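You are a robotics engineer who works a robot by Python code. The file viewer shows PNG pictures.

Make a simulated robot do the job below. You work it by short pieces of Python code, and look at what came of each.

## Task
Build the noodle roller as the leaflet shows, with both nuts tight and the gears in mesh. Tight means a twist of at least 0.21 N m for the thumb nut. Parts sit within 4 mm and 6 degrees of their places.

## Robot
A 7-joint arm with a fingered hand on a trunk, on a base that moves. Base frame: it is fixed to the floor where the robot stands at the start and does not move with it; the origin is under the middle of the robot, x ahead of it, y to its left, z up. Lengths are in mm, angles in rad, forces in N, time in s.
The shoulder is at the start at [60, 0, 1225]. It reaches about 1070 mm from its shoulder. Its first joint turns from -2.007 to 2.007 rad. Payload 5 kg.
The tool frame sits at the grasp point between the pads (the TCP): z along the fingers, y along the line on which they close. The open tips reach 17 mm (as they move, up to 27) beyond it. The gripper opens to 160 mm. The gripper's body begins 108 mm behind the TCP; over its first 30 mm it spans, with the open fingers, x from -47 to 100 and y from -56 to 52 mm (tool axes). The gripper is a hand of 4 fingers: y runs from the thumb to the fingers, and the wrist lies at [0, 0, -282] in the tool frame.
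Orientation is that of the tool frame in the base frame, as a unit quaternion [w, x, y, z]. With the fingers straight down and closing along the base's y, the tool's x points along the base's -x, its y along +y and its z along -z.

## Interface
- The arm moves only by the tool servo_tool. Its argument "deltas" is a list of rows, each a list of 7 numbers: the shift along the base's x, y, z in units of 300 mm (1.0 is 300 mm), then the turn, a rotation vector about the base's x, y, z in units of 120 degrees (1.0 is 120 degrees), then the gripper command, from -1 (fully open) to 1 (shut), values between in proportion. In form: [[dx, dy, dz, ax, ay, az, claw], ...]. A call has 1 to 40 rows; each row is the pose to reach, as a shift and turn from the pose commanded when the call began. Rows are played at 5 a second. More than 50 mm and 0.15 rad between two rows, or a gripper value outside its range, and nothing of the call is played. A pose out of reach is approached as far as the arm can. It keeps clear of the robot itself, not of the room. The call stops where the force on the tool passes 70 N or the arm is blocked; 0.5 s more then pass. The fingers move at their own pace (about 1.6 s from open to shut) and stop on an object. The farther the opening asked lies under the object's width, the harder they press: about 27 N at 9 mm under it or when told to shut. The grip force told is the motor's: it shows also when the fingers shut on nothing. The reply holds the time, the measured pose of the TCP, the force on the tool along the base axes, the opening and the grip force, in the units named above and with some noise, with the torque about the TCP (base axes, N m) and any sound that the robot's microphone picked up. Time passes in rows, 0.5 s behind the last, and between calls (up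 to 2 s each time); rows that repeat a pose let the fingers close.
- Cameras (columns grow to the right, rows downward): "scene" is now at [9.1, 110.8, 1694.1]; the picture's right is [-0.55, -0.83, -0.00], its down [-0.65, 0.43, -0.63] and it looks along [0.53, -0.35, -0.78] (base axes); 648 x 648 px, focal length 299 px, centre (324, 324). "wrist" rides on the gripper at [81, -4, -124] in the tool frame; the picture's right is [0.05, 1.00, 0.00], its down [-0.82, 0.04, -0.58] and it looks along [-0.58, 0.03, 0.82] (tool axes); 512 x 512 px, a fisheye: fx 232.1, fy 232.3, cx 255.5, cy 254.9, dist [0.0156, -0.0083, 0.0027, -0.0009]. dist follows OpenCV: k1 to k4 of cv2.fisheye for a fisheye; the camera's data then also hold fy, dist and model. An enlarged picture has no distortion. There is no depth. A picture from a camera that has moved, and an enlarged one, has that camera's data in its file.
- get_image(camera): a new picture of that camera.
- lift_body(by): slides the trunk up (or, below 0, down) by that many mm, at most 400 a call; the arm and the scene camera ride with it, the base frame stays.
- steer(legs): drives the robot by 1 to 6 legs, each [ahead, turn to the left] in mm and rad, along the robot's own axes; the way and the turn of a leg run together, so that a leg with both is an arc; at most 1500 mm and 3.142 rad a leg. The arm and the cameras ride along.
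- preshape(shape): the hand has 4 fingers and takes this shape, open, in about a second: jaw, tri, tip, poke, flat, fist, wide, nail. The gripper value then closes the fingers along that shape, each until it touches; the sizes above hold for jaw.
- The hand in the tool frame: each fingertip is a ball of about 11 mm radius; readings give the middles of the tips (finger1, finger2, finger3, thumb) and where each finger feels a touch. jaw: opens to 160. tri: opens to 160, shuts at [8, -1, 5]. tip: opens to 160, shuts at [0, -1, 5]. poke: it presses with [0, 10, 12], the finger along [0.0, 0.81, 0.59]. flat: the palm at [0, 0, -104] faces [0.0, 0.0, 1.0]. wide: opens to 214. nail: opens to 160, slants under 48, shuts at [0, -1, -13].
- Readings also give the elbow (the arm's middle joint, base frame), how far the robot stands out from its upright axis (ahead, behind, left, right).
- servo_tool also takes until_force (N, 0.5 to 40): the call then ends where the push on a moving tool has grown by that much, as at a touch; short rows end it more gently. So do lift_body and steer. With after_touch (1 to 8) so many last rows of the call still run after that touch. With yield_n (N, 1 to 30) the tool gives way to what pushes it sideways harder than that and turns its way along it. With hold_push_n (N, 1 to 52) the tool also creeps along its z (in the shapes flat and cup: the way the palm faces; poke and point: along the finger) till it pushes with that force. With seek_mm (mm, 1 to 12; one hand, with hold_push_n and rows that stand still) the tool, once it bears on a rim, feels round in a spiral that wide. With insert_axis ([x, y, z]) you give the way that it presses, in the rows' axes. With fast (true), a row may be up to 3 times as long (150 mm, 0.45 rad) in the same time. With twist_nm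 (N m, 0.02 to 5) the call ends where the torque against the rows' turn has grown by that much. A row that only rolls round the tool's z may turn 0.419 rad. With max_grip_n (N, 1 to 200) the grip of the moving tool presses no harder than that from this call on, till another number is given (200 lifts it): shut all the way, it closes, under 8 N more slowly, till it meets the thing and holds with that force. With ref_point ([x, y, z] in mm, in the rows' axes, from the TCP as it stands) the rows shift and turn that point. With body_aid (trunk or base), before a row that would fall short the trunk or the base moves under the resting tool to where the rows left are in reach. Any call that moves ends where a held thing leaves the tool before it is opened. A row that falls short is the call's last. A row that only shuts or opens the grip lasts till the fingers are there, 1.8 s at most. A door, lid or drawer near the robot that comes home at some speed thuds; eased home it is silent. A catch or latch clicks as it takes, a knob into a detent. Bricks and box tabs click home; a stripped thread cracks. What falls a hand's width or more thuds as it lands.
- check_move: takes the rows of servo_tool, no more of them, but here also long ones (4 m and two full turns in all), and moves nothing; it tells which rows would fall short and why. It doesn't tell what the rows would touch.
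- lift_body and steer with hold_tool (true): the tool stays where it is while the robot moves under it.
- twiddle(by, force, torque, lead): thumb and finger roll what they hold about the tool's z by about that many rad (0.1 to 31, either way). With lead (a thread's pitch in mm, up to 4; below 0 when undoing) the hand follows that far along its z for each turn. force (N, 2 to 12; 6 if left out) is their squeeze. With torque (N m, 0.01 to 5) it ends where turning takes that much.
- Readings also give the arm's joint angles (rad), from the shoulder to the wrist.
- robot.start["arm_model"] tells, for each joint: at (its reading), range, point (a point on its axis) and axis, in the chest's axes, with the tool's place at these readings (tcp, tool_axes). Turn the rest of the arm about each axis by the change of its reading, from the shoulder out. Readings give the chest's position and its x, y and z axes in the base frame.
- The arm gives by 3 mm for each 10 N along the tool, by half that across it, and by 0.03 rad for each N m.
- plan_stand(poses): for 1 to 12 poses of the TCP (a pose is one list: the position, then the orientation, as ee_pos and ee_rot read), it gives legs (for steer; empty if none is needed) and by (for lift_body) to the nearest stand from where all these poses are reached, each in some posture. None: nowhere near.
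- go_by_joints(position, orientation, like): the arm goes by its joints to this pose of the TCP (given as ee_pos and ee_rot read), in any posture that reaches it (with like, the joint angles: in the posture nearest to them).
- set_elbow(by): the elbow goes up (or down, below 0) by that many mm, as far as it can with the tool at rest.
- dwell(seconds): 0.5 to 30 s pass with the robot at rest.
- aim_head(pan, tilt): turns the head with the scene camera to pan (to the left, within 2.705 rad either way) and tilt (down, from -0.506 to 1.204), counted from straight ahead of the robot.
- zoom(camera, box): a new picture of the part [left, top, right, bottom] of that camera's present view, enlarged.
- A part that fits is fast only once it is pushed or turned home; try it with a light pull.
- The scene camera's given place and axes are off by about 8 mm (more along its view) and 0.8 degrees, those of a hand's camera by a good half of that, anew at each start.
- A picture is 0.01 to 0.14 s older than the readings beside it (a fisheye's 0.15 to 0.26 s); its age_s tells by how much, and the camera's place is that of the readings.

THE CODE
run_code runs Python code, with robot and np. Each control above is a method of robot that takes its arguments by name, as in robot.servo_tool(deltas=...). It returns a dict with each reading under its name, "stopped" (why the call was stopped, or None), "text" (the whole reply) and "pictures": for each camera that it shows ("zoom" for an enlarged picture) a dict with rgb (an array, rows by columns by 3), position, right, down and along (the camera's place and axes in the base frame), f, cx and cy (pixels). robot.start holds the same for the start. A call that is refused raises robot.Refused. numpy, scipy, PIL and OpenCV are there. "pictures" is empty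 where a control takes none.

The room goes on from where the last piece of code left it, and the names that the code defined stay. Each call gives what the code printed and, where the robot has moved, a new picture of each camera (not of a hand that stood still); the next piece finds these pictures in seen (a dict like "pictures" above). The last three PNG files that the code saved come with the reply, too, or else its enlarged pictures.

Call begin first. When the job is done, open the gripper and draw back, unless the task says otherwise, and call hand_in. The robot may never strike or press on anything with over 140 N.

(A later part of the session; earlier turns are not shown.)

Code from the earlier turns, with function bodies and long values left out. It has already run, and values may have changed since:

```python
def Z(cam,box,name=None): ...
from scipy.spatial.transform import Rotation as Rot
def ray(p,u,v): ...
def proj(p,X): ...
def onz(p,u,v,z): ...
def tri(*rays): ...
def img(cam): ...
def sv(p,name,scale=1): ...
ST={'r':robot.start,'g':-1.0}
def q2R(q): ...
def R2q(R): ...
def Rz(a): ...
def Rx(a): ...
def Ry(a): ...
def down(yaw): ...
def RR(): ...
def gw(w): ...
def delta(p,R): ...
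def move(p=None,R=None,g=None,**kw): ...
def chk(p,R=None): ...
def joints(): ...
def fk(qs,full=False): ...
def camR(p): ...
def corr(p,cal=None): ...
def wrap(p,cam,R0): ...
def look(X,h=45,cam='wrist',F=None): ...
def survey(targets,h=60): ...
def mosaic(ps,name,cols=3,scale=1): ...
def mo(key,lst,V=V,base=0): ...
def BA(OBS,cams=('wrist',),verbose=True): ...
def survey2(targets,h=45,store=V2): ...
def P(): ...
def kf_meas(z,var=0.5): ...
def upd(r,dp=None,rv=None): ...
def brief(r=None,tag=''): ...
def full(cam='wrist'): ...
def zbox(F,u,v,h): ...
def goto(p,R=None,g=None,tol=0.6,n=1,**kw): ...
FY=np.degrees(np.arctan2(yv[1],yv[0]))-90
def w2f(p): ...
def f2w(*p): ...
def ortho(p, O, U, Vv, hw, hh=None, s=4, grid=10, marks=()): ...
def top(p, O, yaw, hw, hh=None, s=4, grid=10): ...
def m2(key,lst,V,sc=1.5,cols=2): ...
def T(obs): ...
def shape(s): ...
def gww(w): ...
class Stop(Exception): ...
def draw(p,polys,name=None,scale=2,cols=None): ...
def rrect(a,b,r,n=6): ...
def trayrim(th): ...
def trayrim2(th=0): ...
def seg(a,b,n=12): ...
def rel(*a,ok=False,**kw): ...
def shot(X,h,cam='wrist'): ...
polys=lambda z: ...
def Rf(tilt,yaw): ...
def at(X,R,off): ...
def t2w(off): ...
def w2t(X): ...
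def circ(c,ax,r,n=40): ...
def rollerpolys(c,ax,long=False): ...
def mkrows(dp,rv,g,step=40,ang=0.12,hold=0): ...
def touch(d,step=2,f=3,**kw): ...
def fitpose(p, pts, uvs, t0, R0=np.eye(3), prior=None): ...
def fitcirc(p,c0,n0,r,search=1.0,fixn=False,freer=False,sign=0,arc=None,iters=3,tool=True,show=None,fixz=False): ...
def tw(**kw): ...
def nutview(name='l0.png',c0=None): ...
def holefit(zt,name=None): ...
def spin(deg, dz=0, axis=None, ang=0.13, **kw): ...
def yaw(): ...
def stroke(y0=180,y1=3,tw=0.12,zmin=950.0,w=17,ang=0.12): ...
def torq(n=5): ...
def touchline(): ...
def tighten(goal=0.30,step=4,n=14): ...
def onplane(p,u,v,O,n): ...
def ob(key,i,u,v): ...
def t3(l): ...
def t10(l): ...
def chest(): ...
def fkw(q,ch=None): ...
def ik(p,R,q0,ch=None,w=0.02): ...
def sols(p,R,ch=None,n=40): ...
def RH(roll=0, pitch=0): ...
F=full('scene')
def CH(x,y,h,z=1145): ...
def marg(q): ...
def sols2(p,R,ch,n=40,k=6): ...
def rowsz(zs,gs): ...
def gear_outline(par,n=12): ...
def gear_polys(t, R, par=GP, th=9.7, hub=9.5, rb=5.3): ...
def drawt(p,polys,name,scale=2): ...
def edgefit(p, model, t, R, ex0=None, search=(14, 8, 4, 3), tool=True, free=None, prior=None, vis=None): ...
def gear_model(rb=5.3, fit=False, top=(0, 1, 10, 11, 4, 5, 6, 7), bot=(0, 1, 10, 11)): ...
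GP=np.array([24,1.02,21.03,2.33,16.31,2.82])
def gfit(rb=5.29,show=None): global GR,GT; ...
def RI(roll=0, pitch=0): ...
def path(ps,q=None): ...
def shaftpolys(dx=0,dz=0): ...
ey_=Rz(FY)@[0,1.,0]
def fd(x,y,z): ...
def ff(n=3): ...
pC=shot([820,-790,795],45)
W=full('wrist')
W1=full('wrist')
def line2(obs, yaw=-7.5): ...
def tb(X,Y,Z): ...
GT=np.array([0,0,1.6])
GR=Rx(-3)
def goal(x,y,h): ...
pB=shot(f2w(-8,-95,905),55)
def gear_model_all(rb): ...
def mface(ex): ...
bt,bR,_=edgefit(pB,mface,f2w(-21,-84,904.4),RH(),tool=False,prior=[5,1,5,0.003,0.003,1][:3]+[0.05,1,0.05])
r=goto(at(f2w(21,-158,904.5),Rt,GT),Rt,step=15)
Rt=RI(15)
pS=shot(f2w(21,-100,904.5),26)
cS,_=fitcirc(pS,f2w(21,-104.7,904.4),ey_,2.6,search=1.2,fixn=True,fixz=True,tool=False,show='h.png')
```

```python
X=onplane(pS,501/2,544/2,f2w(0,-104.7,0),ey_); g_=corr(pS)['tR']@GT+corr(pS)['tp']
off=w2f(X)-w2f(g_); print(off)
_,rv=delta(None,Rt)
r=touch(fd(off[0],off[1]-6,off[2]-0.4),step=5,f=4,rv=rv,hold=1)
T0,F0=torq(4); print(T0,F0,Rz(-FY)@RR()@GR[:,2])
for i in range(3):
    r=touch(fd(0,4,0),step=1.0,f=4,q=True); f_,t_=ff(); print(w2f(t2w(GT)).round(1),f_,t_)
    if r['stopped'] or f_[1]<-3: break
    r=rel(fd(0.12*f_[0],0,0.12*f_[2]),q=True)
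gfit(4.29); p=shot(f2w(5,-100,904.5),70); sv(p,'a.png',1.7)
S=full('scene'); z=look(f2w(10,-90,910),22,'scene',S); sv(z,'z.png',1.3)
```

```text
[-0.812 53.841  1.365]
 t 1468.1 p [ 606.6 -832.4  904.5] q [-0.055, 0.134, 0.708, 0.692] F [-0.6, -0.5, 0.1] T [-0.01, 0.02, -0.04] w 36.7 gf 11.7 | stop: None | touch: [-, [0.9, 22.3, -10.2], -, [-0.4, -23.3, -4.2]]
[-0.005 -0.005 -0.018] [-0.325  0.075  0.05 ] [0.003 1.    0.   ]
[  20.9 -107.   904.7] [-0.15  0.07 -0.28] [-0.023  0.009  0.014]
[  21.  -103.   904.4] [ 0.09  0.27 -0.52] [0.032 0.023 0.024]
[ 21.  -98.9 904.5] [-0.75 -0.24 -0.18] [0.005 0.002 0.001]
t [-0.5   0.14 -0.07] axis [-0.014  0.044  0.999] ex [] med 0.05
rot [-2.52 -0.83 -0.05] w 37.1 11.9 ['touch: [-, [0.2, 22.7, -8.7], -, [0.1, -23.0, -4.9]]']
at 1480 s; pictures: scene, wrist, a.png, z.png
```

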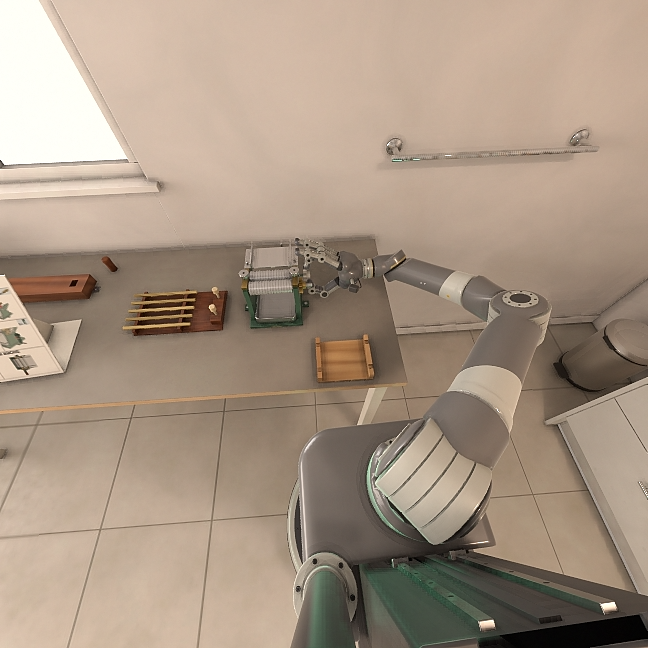

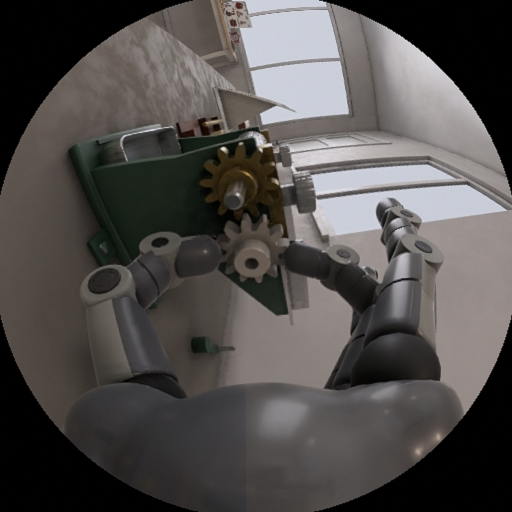

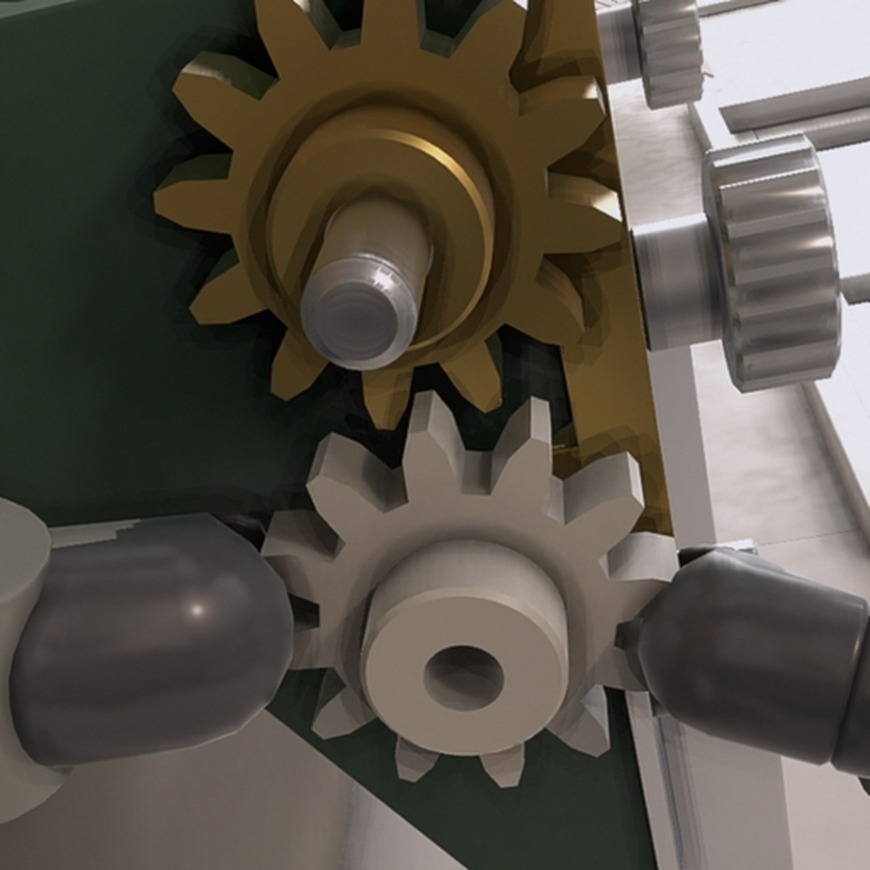

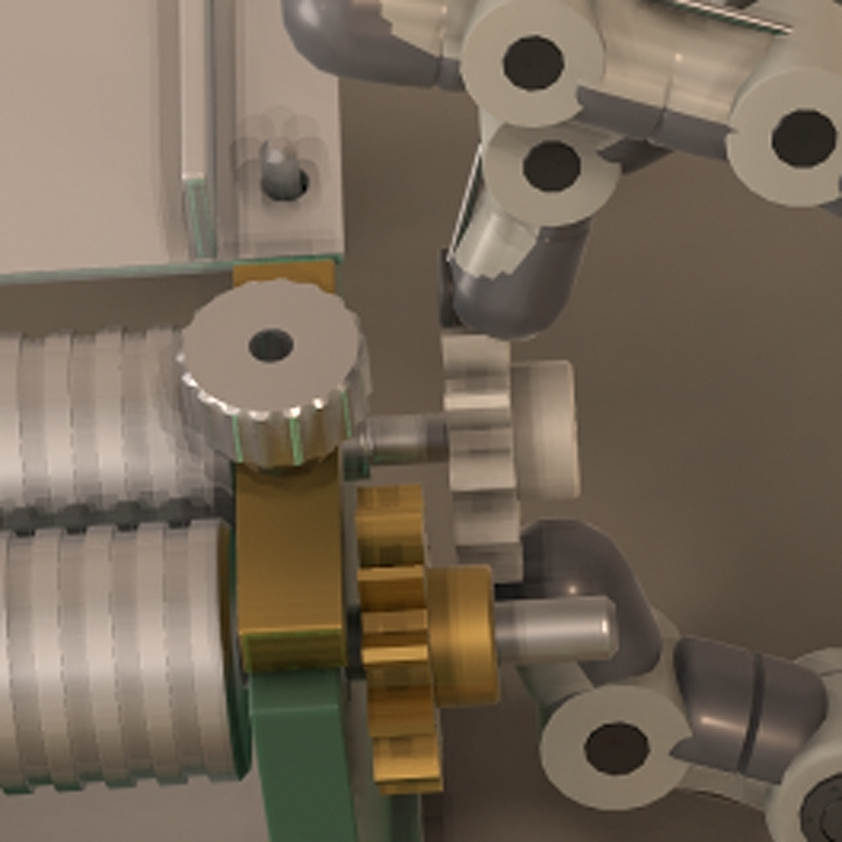

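```python
for i in range(6):
    r=touch(fd(0,3.5,0),step=1.0,f=7,q=True); snd='heard' in r['text']; f_,t_=ff(); print(w2f(t2w(GT)).round(1),f_,t_,snd,touchline())
    if r['stopped'] or f_[1]<-5 or snd: break
    r=rel(fd(0.1*f_[0],0,0.1*f_[2]),q=True)
gfit(4.29); p=shot(f2w(5,-100,904.5),70); sv(p,'a.png',1.7)
S=full('scene'); z=look(f2w(10,-90,910),22,'scene',S); sv(z,'z.png',1.3)
```

```text
[ 21.2 -95.4 904.3] [-0.2  -0.34  0.45] [-0.002  0.001  0.028] False ['touch: [-, [0.2, 23.2, -9.9], -, [0.6, -23.3, -5.0]]']
[ 20.9 -92.2 904.2] [ 0.16 -1.03  2.38] [-0.003 -0.019  0.018] False ['touch: [-, [0.0, 23.9, -10.4], -, [0.4, -23.3, -5.0]]']
[ 20.7 -88.5 904.4] [ 0.53  0.23 -0.65] [-0.004  0.018  0.031] False ['touch: [-, [-0.8, 23.3, -10.4], -, [0.6, -22.7, -5.2]]']
[ 20.7 -84.9 904.6] [-0.19 -0.67  1.15] [-0.004  0.021  0.014] False ['touch: [-, [-0.2, 23.2, -9.6], -, [0.2, -23.3, -4.9]]']
[ 20.9 -81.8 904.9] [-1.22 -3.6  -0.15] [-0.088 -0.01   0.058] True ['touch: [-, [-0.6, 22.2, -8.8], -, [0.4, -24.6, -5.0]]']
t [-0.45 -0.07 -0.47] axis [-0.011  0.047  0.999] ex [] med 0.06
rot [-2.7  -0.65 -0.02] w 37.4 12.5 ['touch: [-, [0.0, 23.5, -8.9], -, [-0.8, -23.8, -4.9]]']
at 1496 s; pictures: scene, wrist, a.png, z.png
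```

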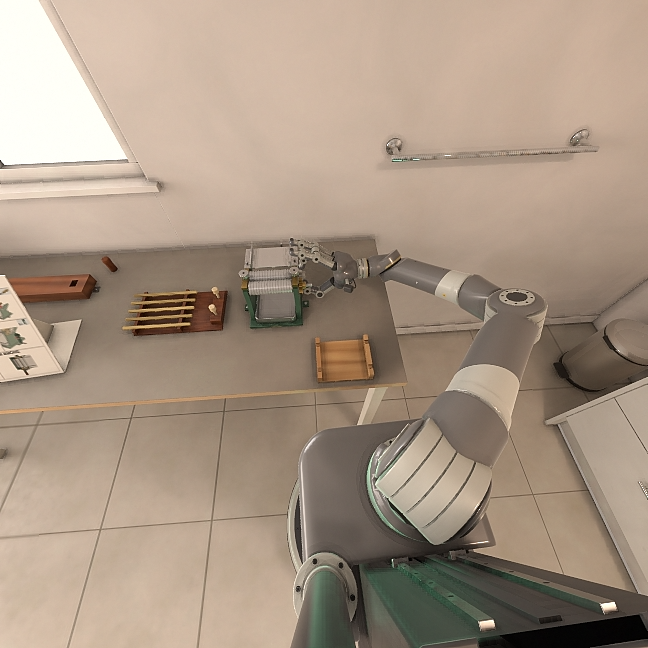

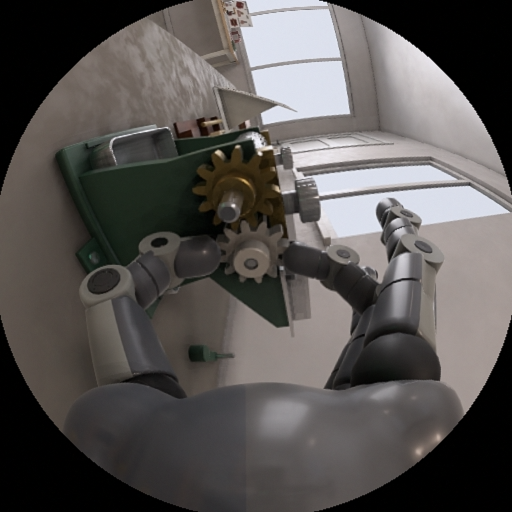

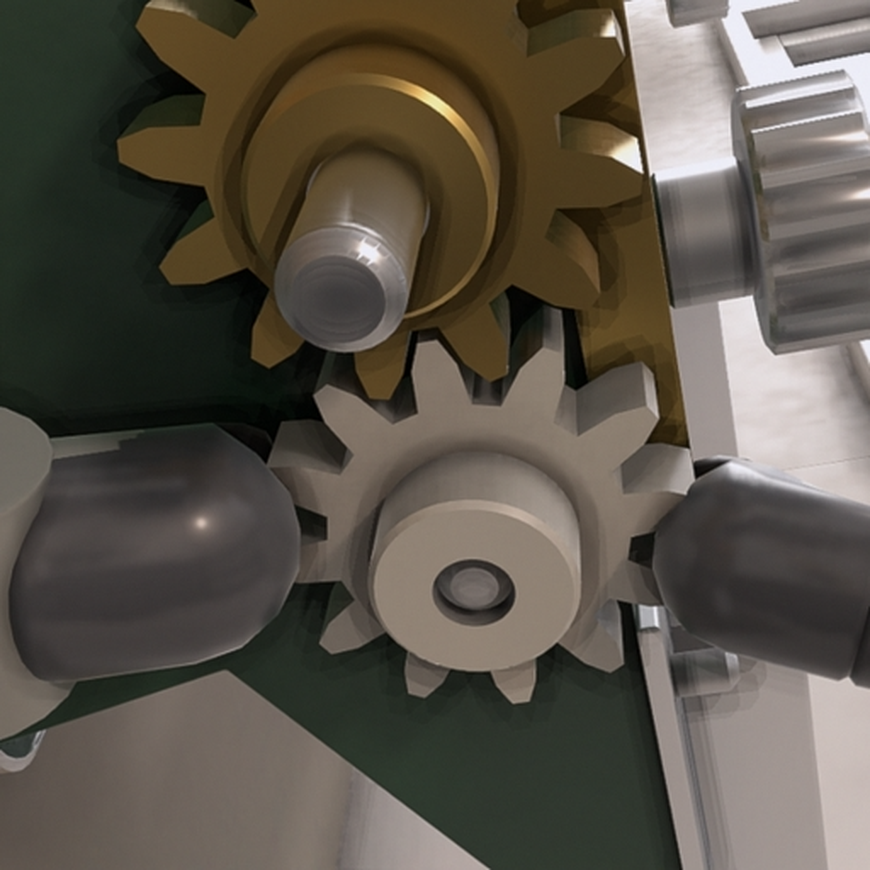

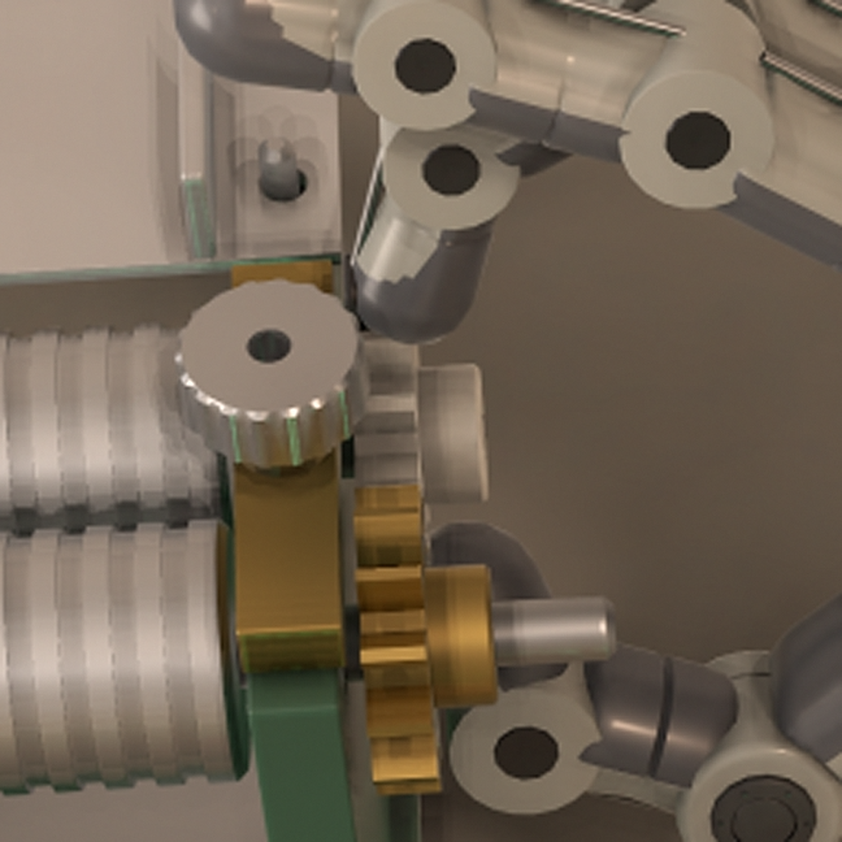

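```python
print([l for l in r['text'].split('\n') if 'heard' in l])
for i in range(4):
    r=rel(fd(0,-1.0,0),hold=1,q=True,ok=True); f_,t_=ff(2); print(w2f(t2w(GT)).round(1),f_,touchline())
    if f_[1]>2.5: break
p1=shot(f2w(10,-100,904.5),50)
S=full('scene'); z1=look(f2w(10,-90,910),22,'scene',S)
mosaic([p1,z1],'z.png',2)
```

```text
['heard: snap']
[ 20.9 -83.8 904.3] [-0.53 -3.83 -0.35] ['touch: [-, [-0.1, 23.4, -9.0], -, [-0.4, -24.2, -5.5]]']
[ 21.  -84.5 904.5] [-3.08 -3.21 -1.7 ] ['touch: [-, [0.3, 23.1, -9.1], -, [0.2, -24.3, -5.0]]']
[ 21.  -85.5 904.5] [-3.29 -0.51 -0.8 ] ['touch: [-, [0.3, 23.2, -9.1], -, [0.3, -24.4, -4.6]]']
[ 21.  -86.6 904.5] [-0.06  2.19  0.2 ] ['touch: [-, [0.3, 22.6, -8.3], -, [0.3, -24.1, -5.1]]']
at 1502 s; pictures: scene, wrist, z.png
```

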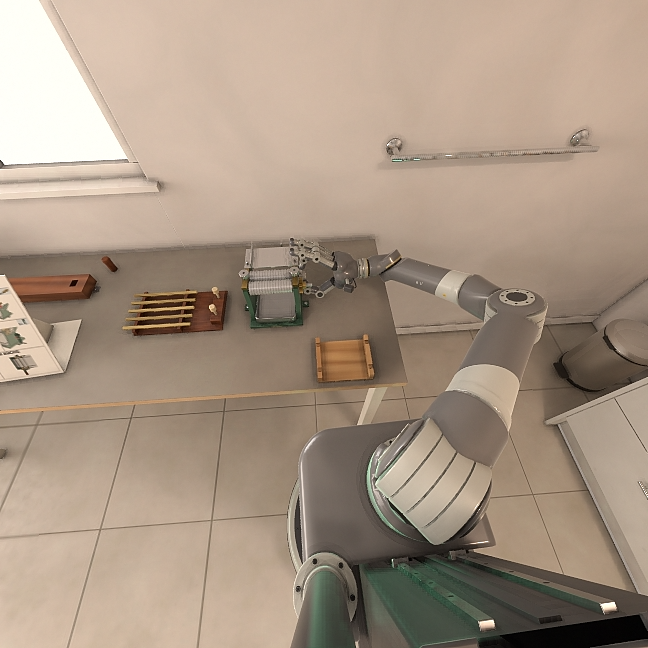

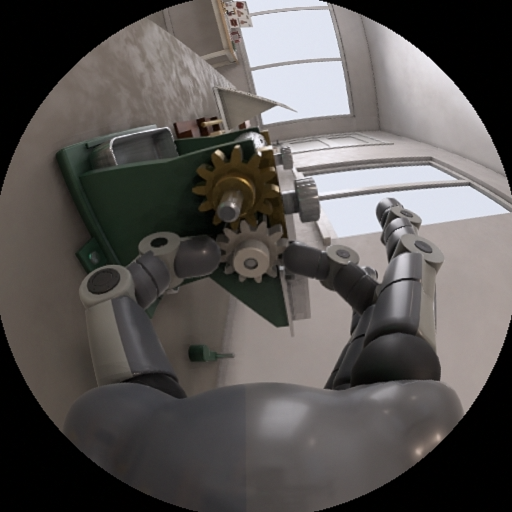

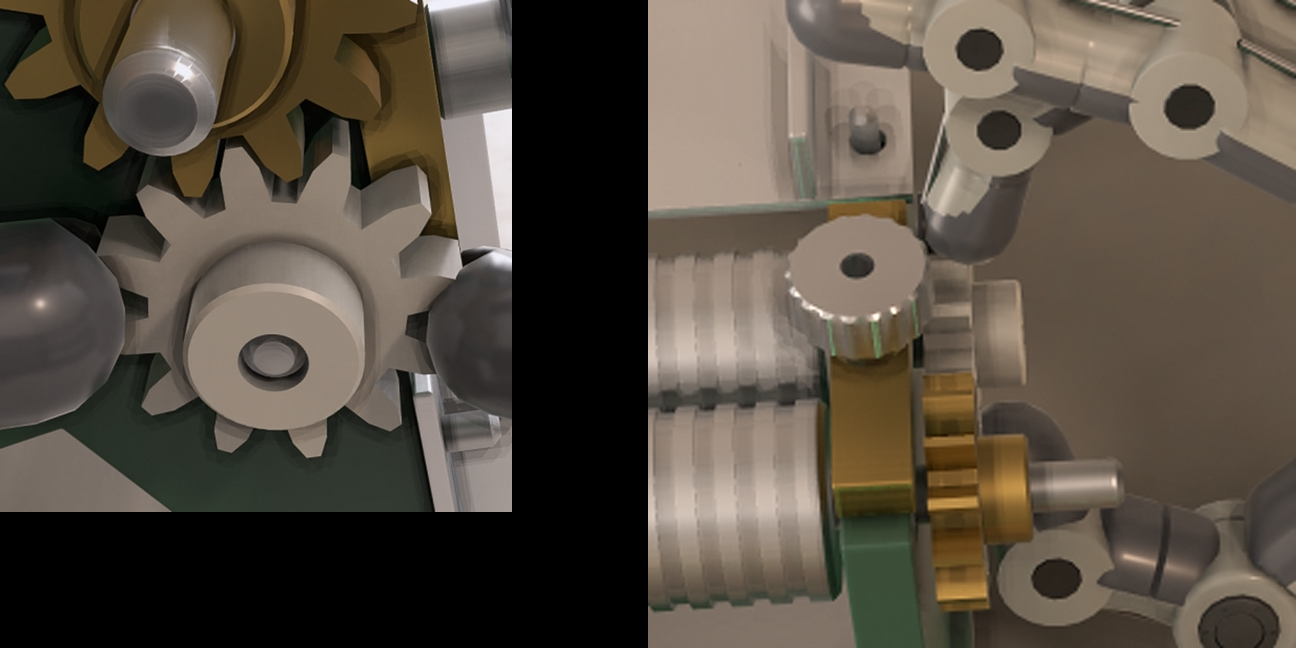

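```python
r=rel(g=gw(50),hold=5,ok=True); print(r['fingertips'])
r=touch(fd(0,-15,0),step=3,f=4)
r=rel(fd(0,-55,0),step=15)
S=full('scene'); z2=look(f2w(0,-90,910),22,'scene',S); sv(z2,'z.png',1.3)
r=goto(f2w(75,-165,905),RH(0,2),step=20,n=0)
pB=shot(f2w(0,-95,905),65); sv(pB,'b.png',1.7)
```

```text
t 1504.0 p [ 610.5 -807.3  904.5] q [-0.055, 0.134, 0.708, 0.691] F [0.3, 0.3, 0.1] T [0.04, 0.01, -0.03] w 49.7 gf 0.1 | stop: None | mean force: [0.03, 0.21, 0.33]
[[30.1, 125.6, -15.0], [0.6, 35.6, -10.7], [-30.1, 125.6, -14.3], [-0.3, -37.9, -11.9]]
 t 1505.6 p [ 608.8 -822.2  904.6] q [-0.055, 0.134, 0.708, 0.691] F [-0.1, 0.2, 0.0] T [-0.02, 0.01, 0.0] w 49.7 gf 0.0 | stop: None | 
 t 1507.2 p [ 602.  -876.8  904.1] q [-0.054, 0.135, 0.707, 0.692] F [0.1, -0.7, -0.2] T [0.01, 0.0, -0.01] w 49.7 gf 0.1 | stop: None | 
 t 1508.6 p [ 654.2 -892.9  904.8] q [0.042, 0.045, 0.718, 0.693] F [0.7, 0.5, -0.9] T [0.05, 0.02, 0.04] w 49.7 gf 0.0 | stop: None |
at 1509 s; pictures: scene, wrist, z.png, b.png
```

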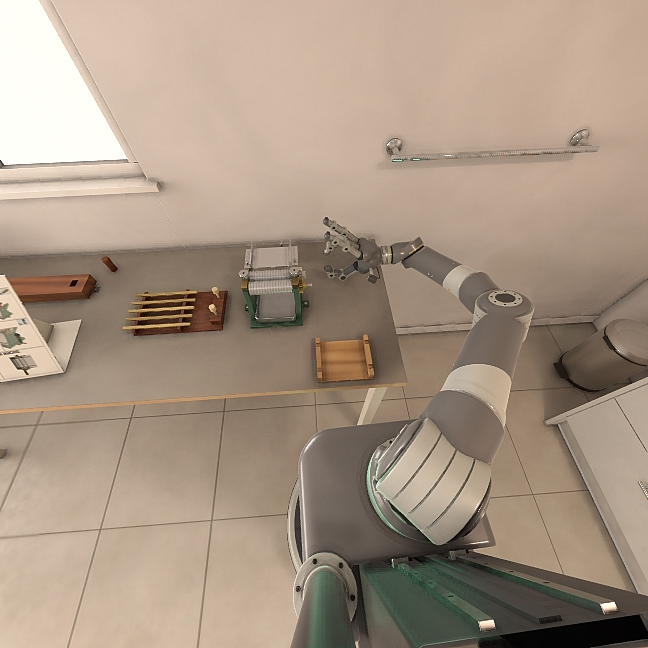

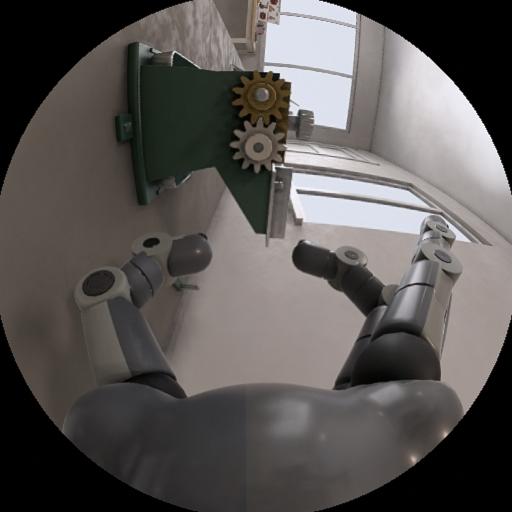

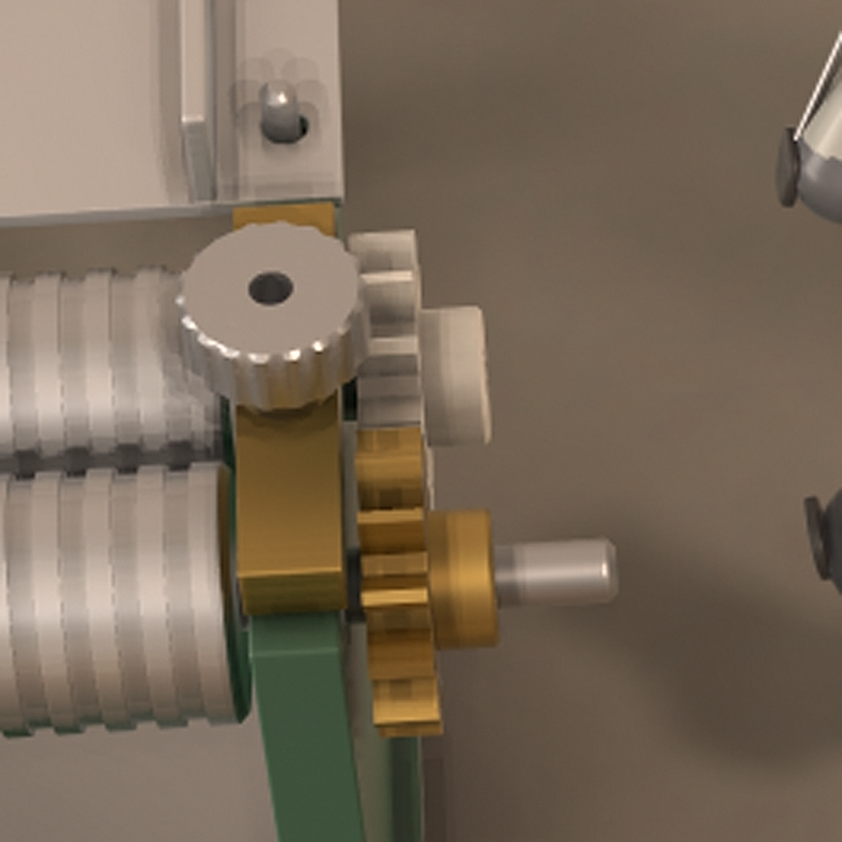

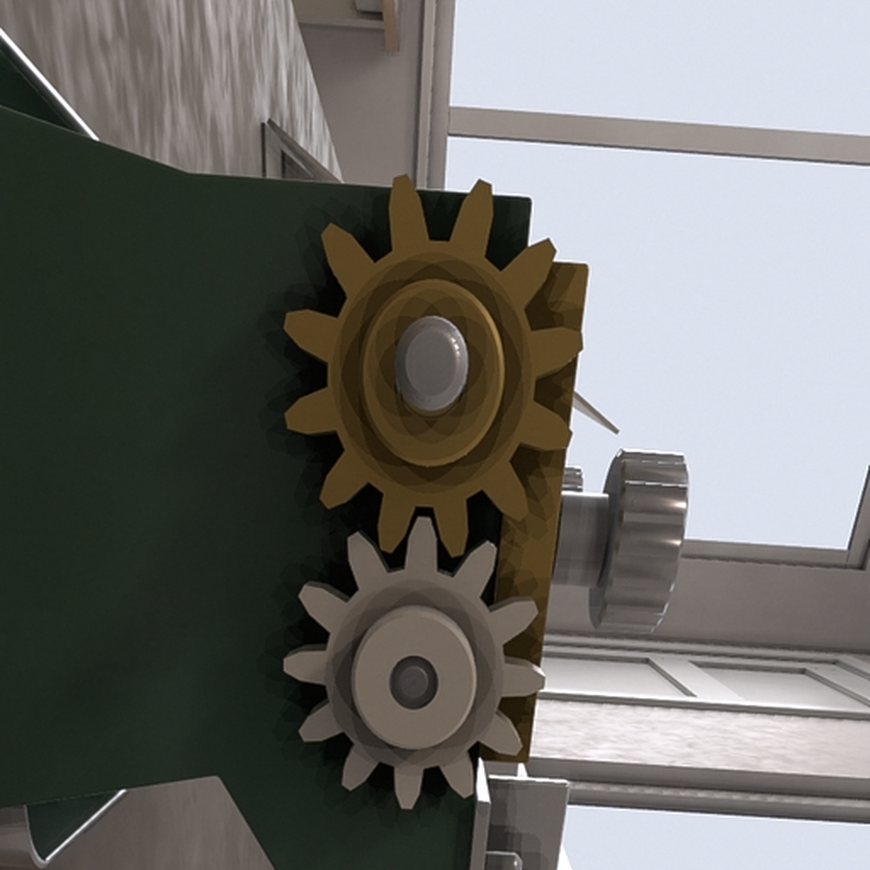

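```python
shape('nail')
Rv=Rz(-25)@RH(0,15)
chk(f2w(140,-190,900),Rv)
r=goto(f2w(140,-190,900),Rv,step=25,n=0); joints()
pC2=shot([815,-790,798],55); sv(pC2,'c2.png',2)
sv(pC,'c1.png',2)
```

```text
chk every row is in reach
fingertips at the last pose, as now bent (base frame): [[698.0, -894.0, 1024.0], [729.0, -902.0, 985.0], [748.0, -927.0, 1026.0], [704.0, -942.0, 814.0]]
 t 1512.1 p [ 715.2 -926.4  900.2] q [0.175, 0.221, 0.762, 0.583] F [0.2, -0.2, 0.2] T [-0.03, 0.0, 0.0] w 160.0 gf 0.1 | stop: None | 
J [1.011, 1.618, 1.206, 1.433, -0.134, 0.738, -2.035] elbow [209.0, -1240.5, 1115.7] trunk [-754.0, 236.0] xy [-58.7, -899.9, -0.093] out [822.0, 302.0, 345.0, 384.0]
at 1513 s; pictures: scene, wrist, c2.png, c1.png
```

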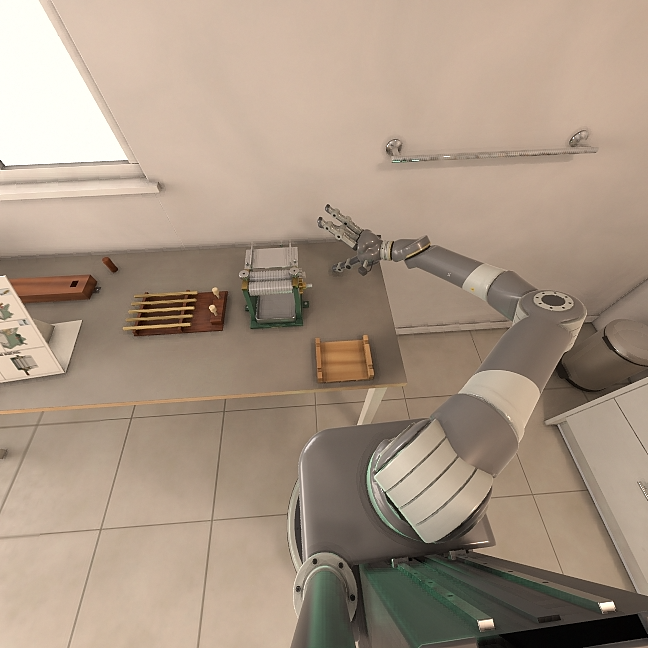

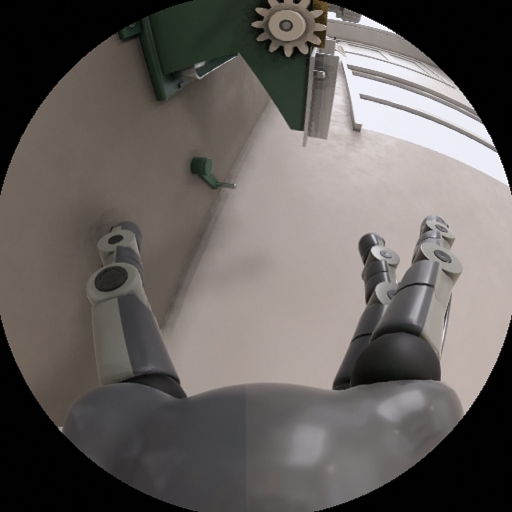

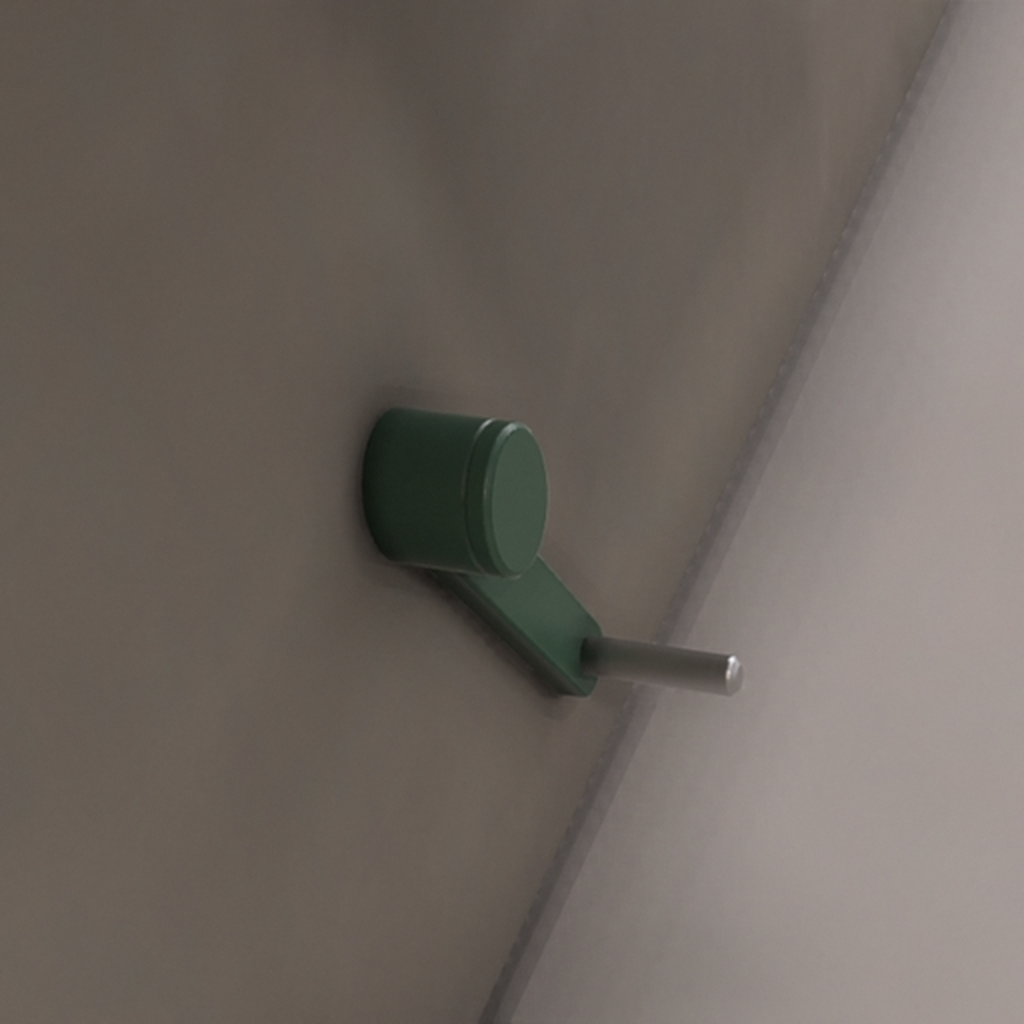

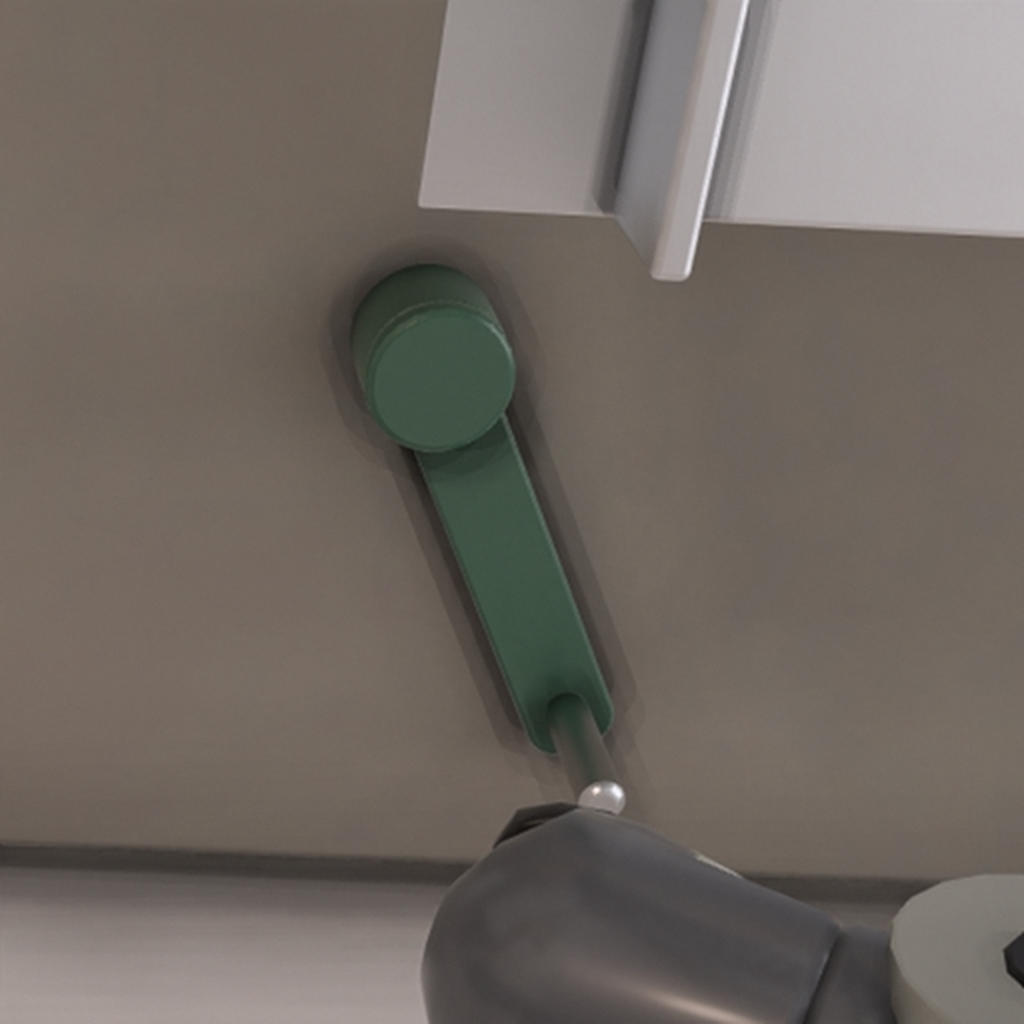

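```python
r=rel(g=gw(50),hold=3,q=True)
H=T([(pC2,518/2,499/2),(pC,441/2,379/2)]); Pn=T([(pC2,735/2,676/2),(pC,603/2,800/2)]); Pb=T([(pC2,594/2,657/2),(pC,570/2,712/2)])
print(H,Pn,Pb); H=H[0];Pn=Pn[0]
print('len',np.linalg.norm((Pn-H)[:2]),'dir',np.degrees(np.arctan2(*(Pn-H)[[1,0]])),'frame',w2f(H),w2f(Pn))
print('hub dia',np.linalg.norm(onplane(pC,367/2,385/2,H,np.array([0,0,1.]))-onplane(pC,515/2,372/2,H,np.array([0,0,1.]))))
for u,v in [(415,452),(506,414),(530,742),(613,715),(422,205)]:
    print(onplane(pC,u/2,v/2,[0,0,787 if v>300 else 921],np.array([0,0,1.])).round(1))
print('table rear edge',w2f(onplane(pC,100/2,850/2,[0,0,780],np.array([0,0,1.]))),w2f(onplane(pC,850/2,880/2,[0,0,780],np.array([0,0,1.]))))
```

```text
(array([ 787.303, -797.036,  800.464]), [0.4, 0.4]) (array([ 857.747, -770.618,  818.041]), [0.5, 0.5]) (array([ 858.23 , -770.465,  787.222]), [0.9, 0.9])
len 75.23441589966221 dir 20.556997484373795 frame [194.719 -51.932 800.464] [261.107 -16.535 818.041]
hub dia 23.581781255712027
[ 805.1 -798.7  787. ]
[ 799.5 -783.6  787. ]
[ 863.3 -776.8  787. ]
[ 858.9 -762.   787. ]
[ 718.8 -818.7  921. ]
table rear edge [298.838 -98.077 780.   ] [298.873  47.587 780.   ]
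at 1516 s; pictures: scene, wrist
```

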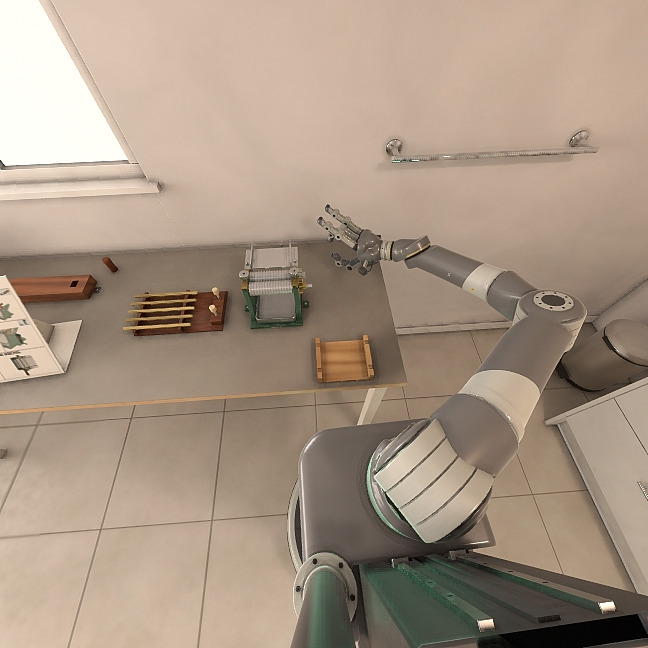

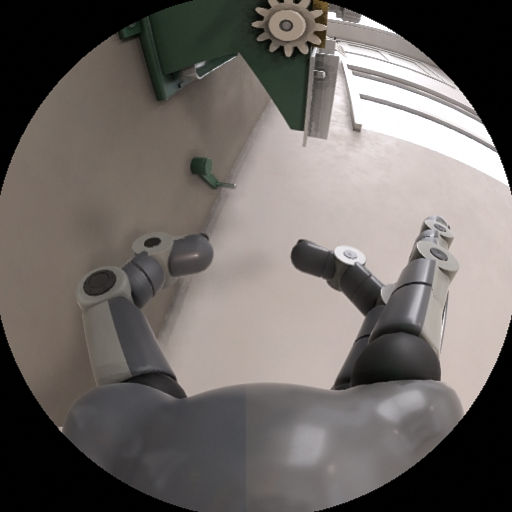

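```python
S=full('scene')
za=zbox(S,400,150,20)
mnt=T([(S,393,146),(F,540,154)]); print('mount',mnt,w2f(mnt[0]))
rl=T([(S,392,159),(F,533,167)]); print('rail end',rl,w2f(rl[0]))
print('sill end at wall',w2f(T([(S,160,185),(F,291,188)])[0]))
def lean(psi,t):
    # fingers down at frame yaw psi, wrist leaning by t toward the camera's side
    return down(FY+psi)@Ry(-t)
Rp=lean(45,22); print(Rz(-FY)@Rp)
pp=at([857.9,-770.6,806],Rp,[0,-1,5])
for nm,o in [('wrist',[0,0,-282]),('cam',[100,0,-124]),('spare1',[30,95,4]),('spare1 open',[30,125,-14]),('spare3 open',[-30,125,-14]),('knuckle',[-15,-70,-55]),('block',[-72,-20,-140]),('body',[-40,-45,-120])]: print(nm,w2f(pp+Rp@o).round(0))
path([(f2w(120,-200,960),lean(20,15)),(pp+[-30,-20,70],Rp),(pp,Rp)]);
```

```text
mount (array([  841.646, -1136.453,  1144.348]), [0.6, 0.6]) [ 292.948 -381.337 1144.348]
rail end (array([  845.333, -1142.759,  1103.374]), [0.8, 0.8]) [ 297.428 -387.107 1103.374]
sill end at wall [ 288.532  342.872 1052.292]
[[-0.656 -0.707  0.265]
 [-0.656  0.707  0.265]
 [-0.375  0.    -0.927]]
wrist [ 185.  -92. 1072.]
cam [ 161. -116.  888.]
spare1 [173.  31. 796.]
spare1 open [147.  48. 812.]
spare3 open [187.  87. 835.]
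knuckle [304. -71. 867.]
block [283. -21. 967.]
body [285. -54. 937.]
[ 0.4   0.78  0.66  1.49 -0.79  0.92 -1.74] 0.0 [  273. -1030.  1398.] wrist [ 623. -950. 1232.]
[ 0.12  1.24  0.73  0.86 -0.86  1.02 -2.22] 0.0 [ 375. -963. 1242.] wrist [ 742. -855. 1142.]
[-0.03  1.49  0.72  0.47 -0.87  1.12 -2.35] 0.0 [ 391. -907. 1149.] wrist [ 772. -835. 1072.]
at 1516 s; pictures: 1641_zoom.png
```

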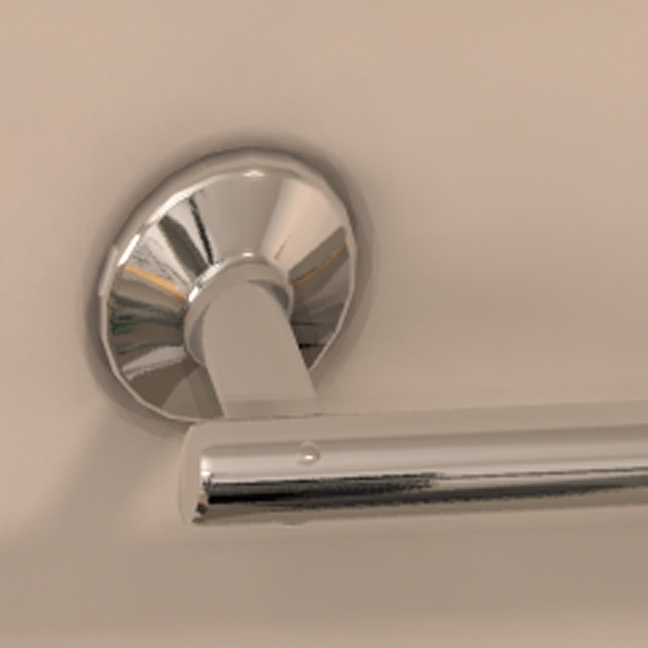

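```python
r=move(f2w(100,-215,960),RH(0,45),step=35,q=True)
r=move(f2w(110,-230,990),down(FY),step=35); joints()
r=upd(robot.set_elbow(by=80)); joints()
shape('tip'); r=rel(g=gw(26),hold=3); print(r['fingertips'])
r=move(f2w(150,-290,1000),down(FY),step=35); joints()
upd(robot.dwell(seconds=0.5)); Wa=full('wrist')
za=zbox(Wa,150,215,70); sv(za,'a.png',2)
```

```text
t 1520.2 p [ 680.6 -963.7  991.1] q [0.001, 0.069, 0.998, -0.004] F [0.1, 0.4, 0.0] T [-0.01, -0.02, 0.05] w 50.1 gf 0.1 | stop: None | 
J [0.319, 0.873, 0.618, 1.182, -0.916, 1.456, -1.658] elbow [303.0, -1018.2, 1371.4] trunk [-754.0, 236.0] xy [-58.7, -899.9, -0.093] out [792.0, 302.0, 345.0, 345.0]
J [0.138, 0.806, 0.278, 1.176, -0.618, 1.401, -1.787] elbow [301.8, -969.1, 1384.8] trunk [-754.0, 236.0] xy [-58.7, -899.9, -0.093] out [796.0, 302.0, 345.0, 345.0]
 t 1525.8 p [ 680.2 -963.   991. ] q [0.0, 0.069, 0.998, -0.003] F [-1.1, 0.4, -0.5] T [-0.04, -0.02, -0.02] w 26.7 gf 0.0 | stop: None | mean force: [-0.03, 0.07, -0.19]
[[30.5, 123.9, -15.0], [-0.3, 22.4, 6.0], [-29.7, 124.9, -14.5], [-1.0, -26.0, 4.6]]
 t 1527.1 p [  711.9 -1026.8   999.5] q [0.0, 0.064, 0.998, 0.002] F [0.9, 0.9, -0.6] T [0.01, 0.02, -0.03] w 26.6 gf 0.0 | stop: None | 
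J [0.188, 0.925, 0.255, 0.932, -0.661, 1.557, -1.976] elbow [321.3, -994.1, 1347.3] trunk [-754.0, 236.0] xy [-58.7, -899.9, -0.093] out [839.0, 302.0, 345.0, 345.0]
at 1528 s; pictures: scene, wrist, a.png
```

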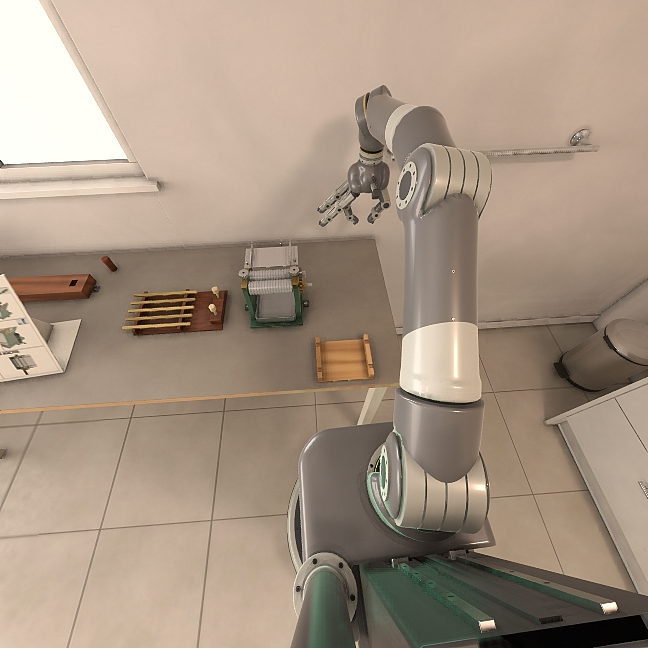

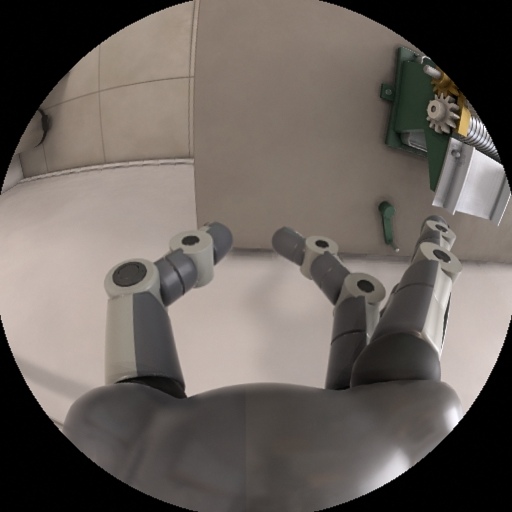

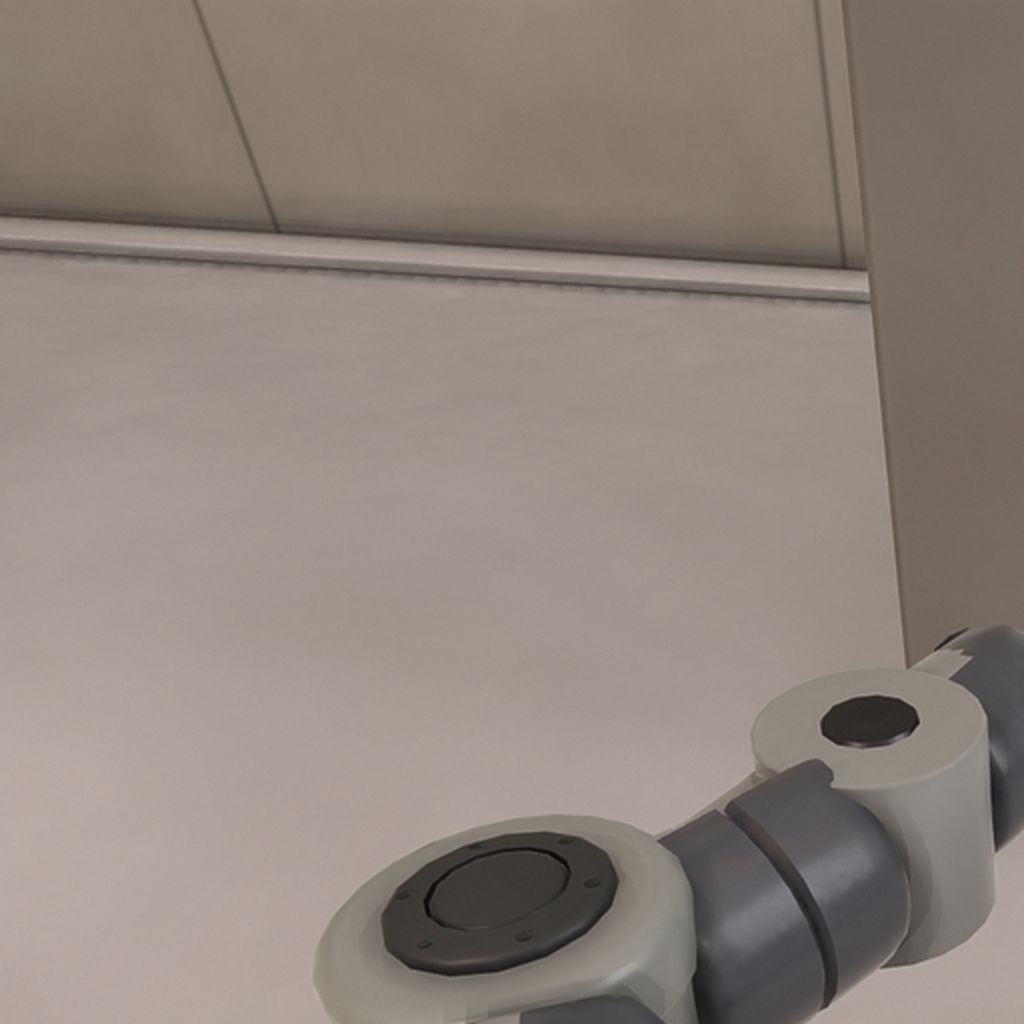

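```python
Z=np.array([0,0,1.])
for nm,u,v,z in [('skirt foot',277,233,0),('skirt foot',845,268,0),('skirt top wall',285,265,80),('skirt top wall',845,299,80),('table end',870,300,780),('table end',900,600,780)]:
    print(nm,w2f(onplane(za,u/2,v/2,[0,0,z],Z)).round(1))
print('table rear',w2f(onplane(Wa,255,249,[0,0,780],Z)).round(1),w2f(onplane(Wa,420,260,[0,0,780],Z)).round(1))
for nm,u,v,x in [('thumb distal joint',870,720,14),('thumb knuckle',497,888,17)]:
    print(nm,w2t(onplane(za,u/2,v/2,t2w([x,0,0]),RR()[:,0])).round(1))
print('nail50 thumb distal',(corr(W1)['tR'].T@(onplane(W1,151.5,243,corr(W1)['tp']+corr(W1)['tR']@[14,0,0],corr(W1)['tR'][:,0])-corr(W1)['tp'])).round(1),
 (corr(W1)['tR'].T@(onplane(W1,96,283,corr(W1)['tp']+corr(W1)['tR']@[17,0,0],corr(W1)['tR'][:,0])-corr(W1)['tp'])).round(1))
```

```text
skirt foot [  302.7 -1078.4     0. ]
skirt foot [ 302.3 -586.6    0. ]
skirt top wall [  310.3 -1025.9    80. ]
skirt top wall [ 310.1 -568.7   80. ]
table end [ 147.1 -379.3  780. ]
table end [ 239.6 -379.1  780. ]
table rear [ 299.3 -276.9  780. ] [307.3 101.1 780. ]
thumb distal joint [ 14.  -36.2 -19.3]
thumb knuckle [ 17.  -59.5 -53. ]
nail50 thumb distal [ 14.  -59.  -23.3] [ 17.  -73.4 -62.6]
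at 1528 s; pictures: none, as the robot has not moved
```

```python
im=top(W,[-66.8,-910.7,120],86.06,450,450,1.0,50); im2=top(W,[-66.8,-910.7,0],86.06,450,450,1.0,50)
mosaic([im,im2],'m.png',2,0.85)
```

```text
at 1528 s; pictures: m.png
```

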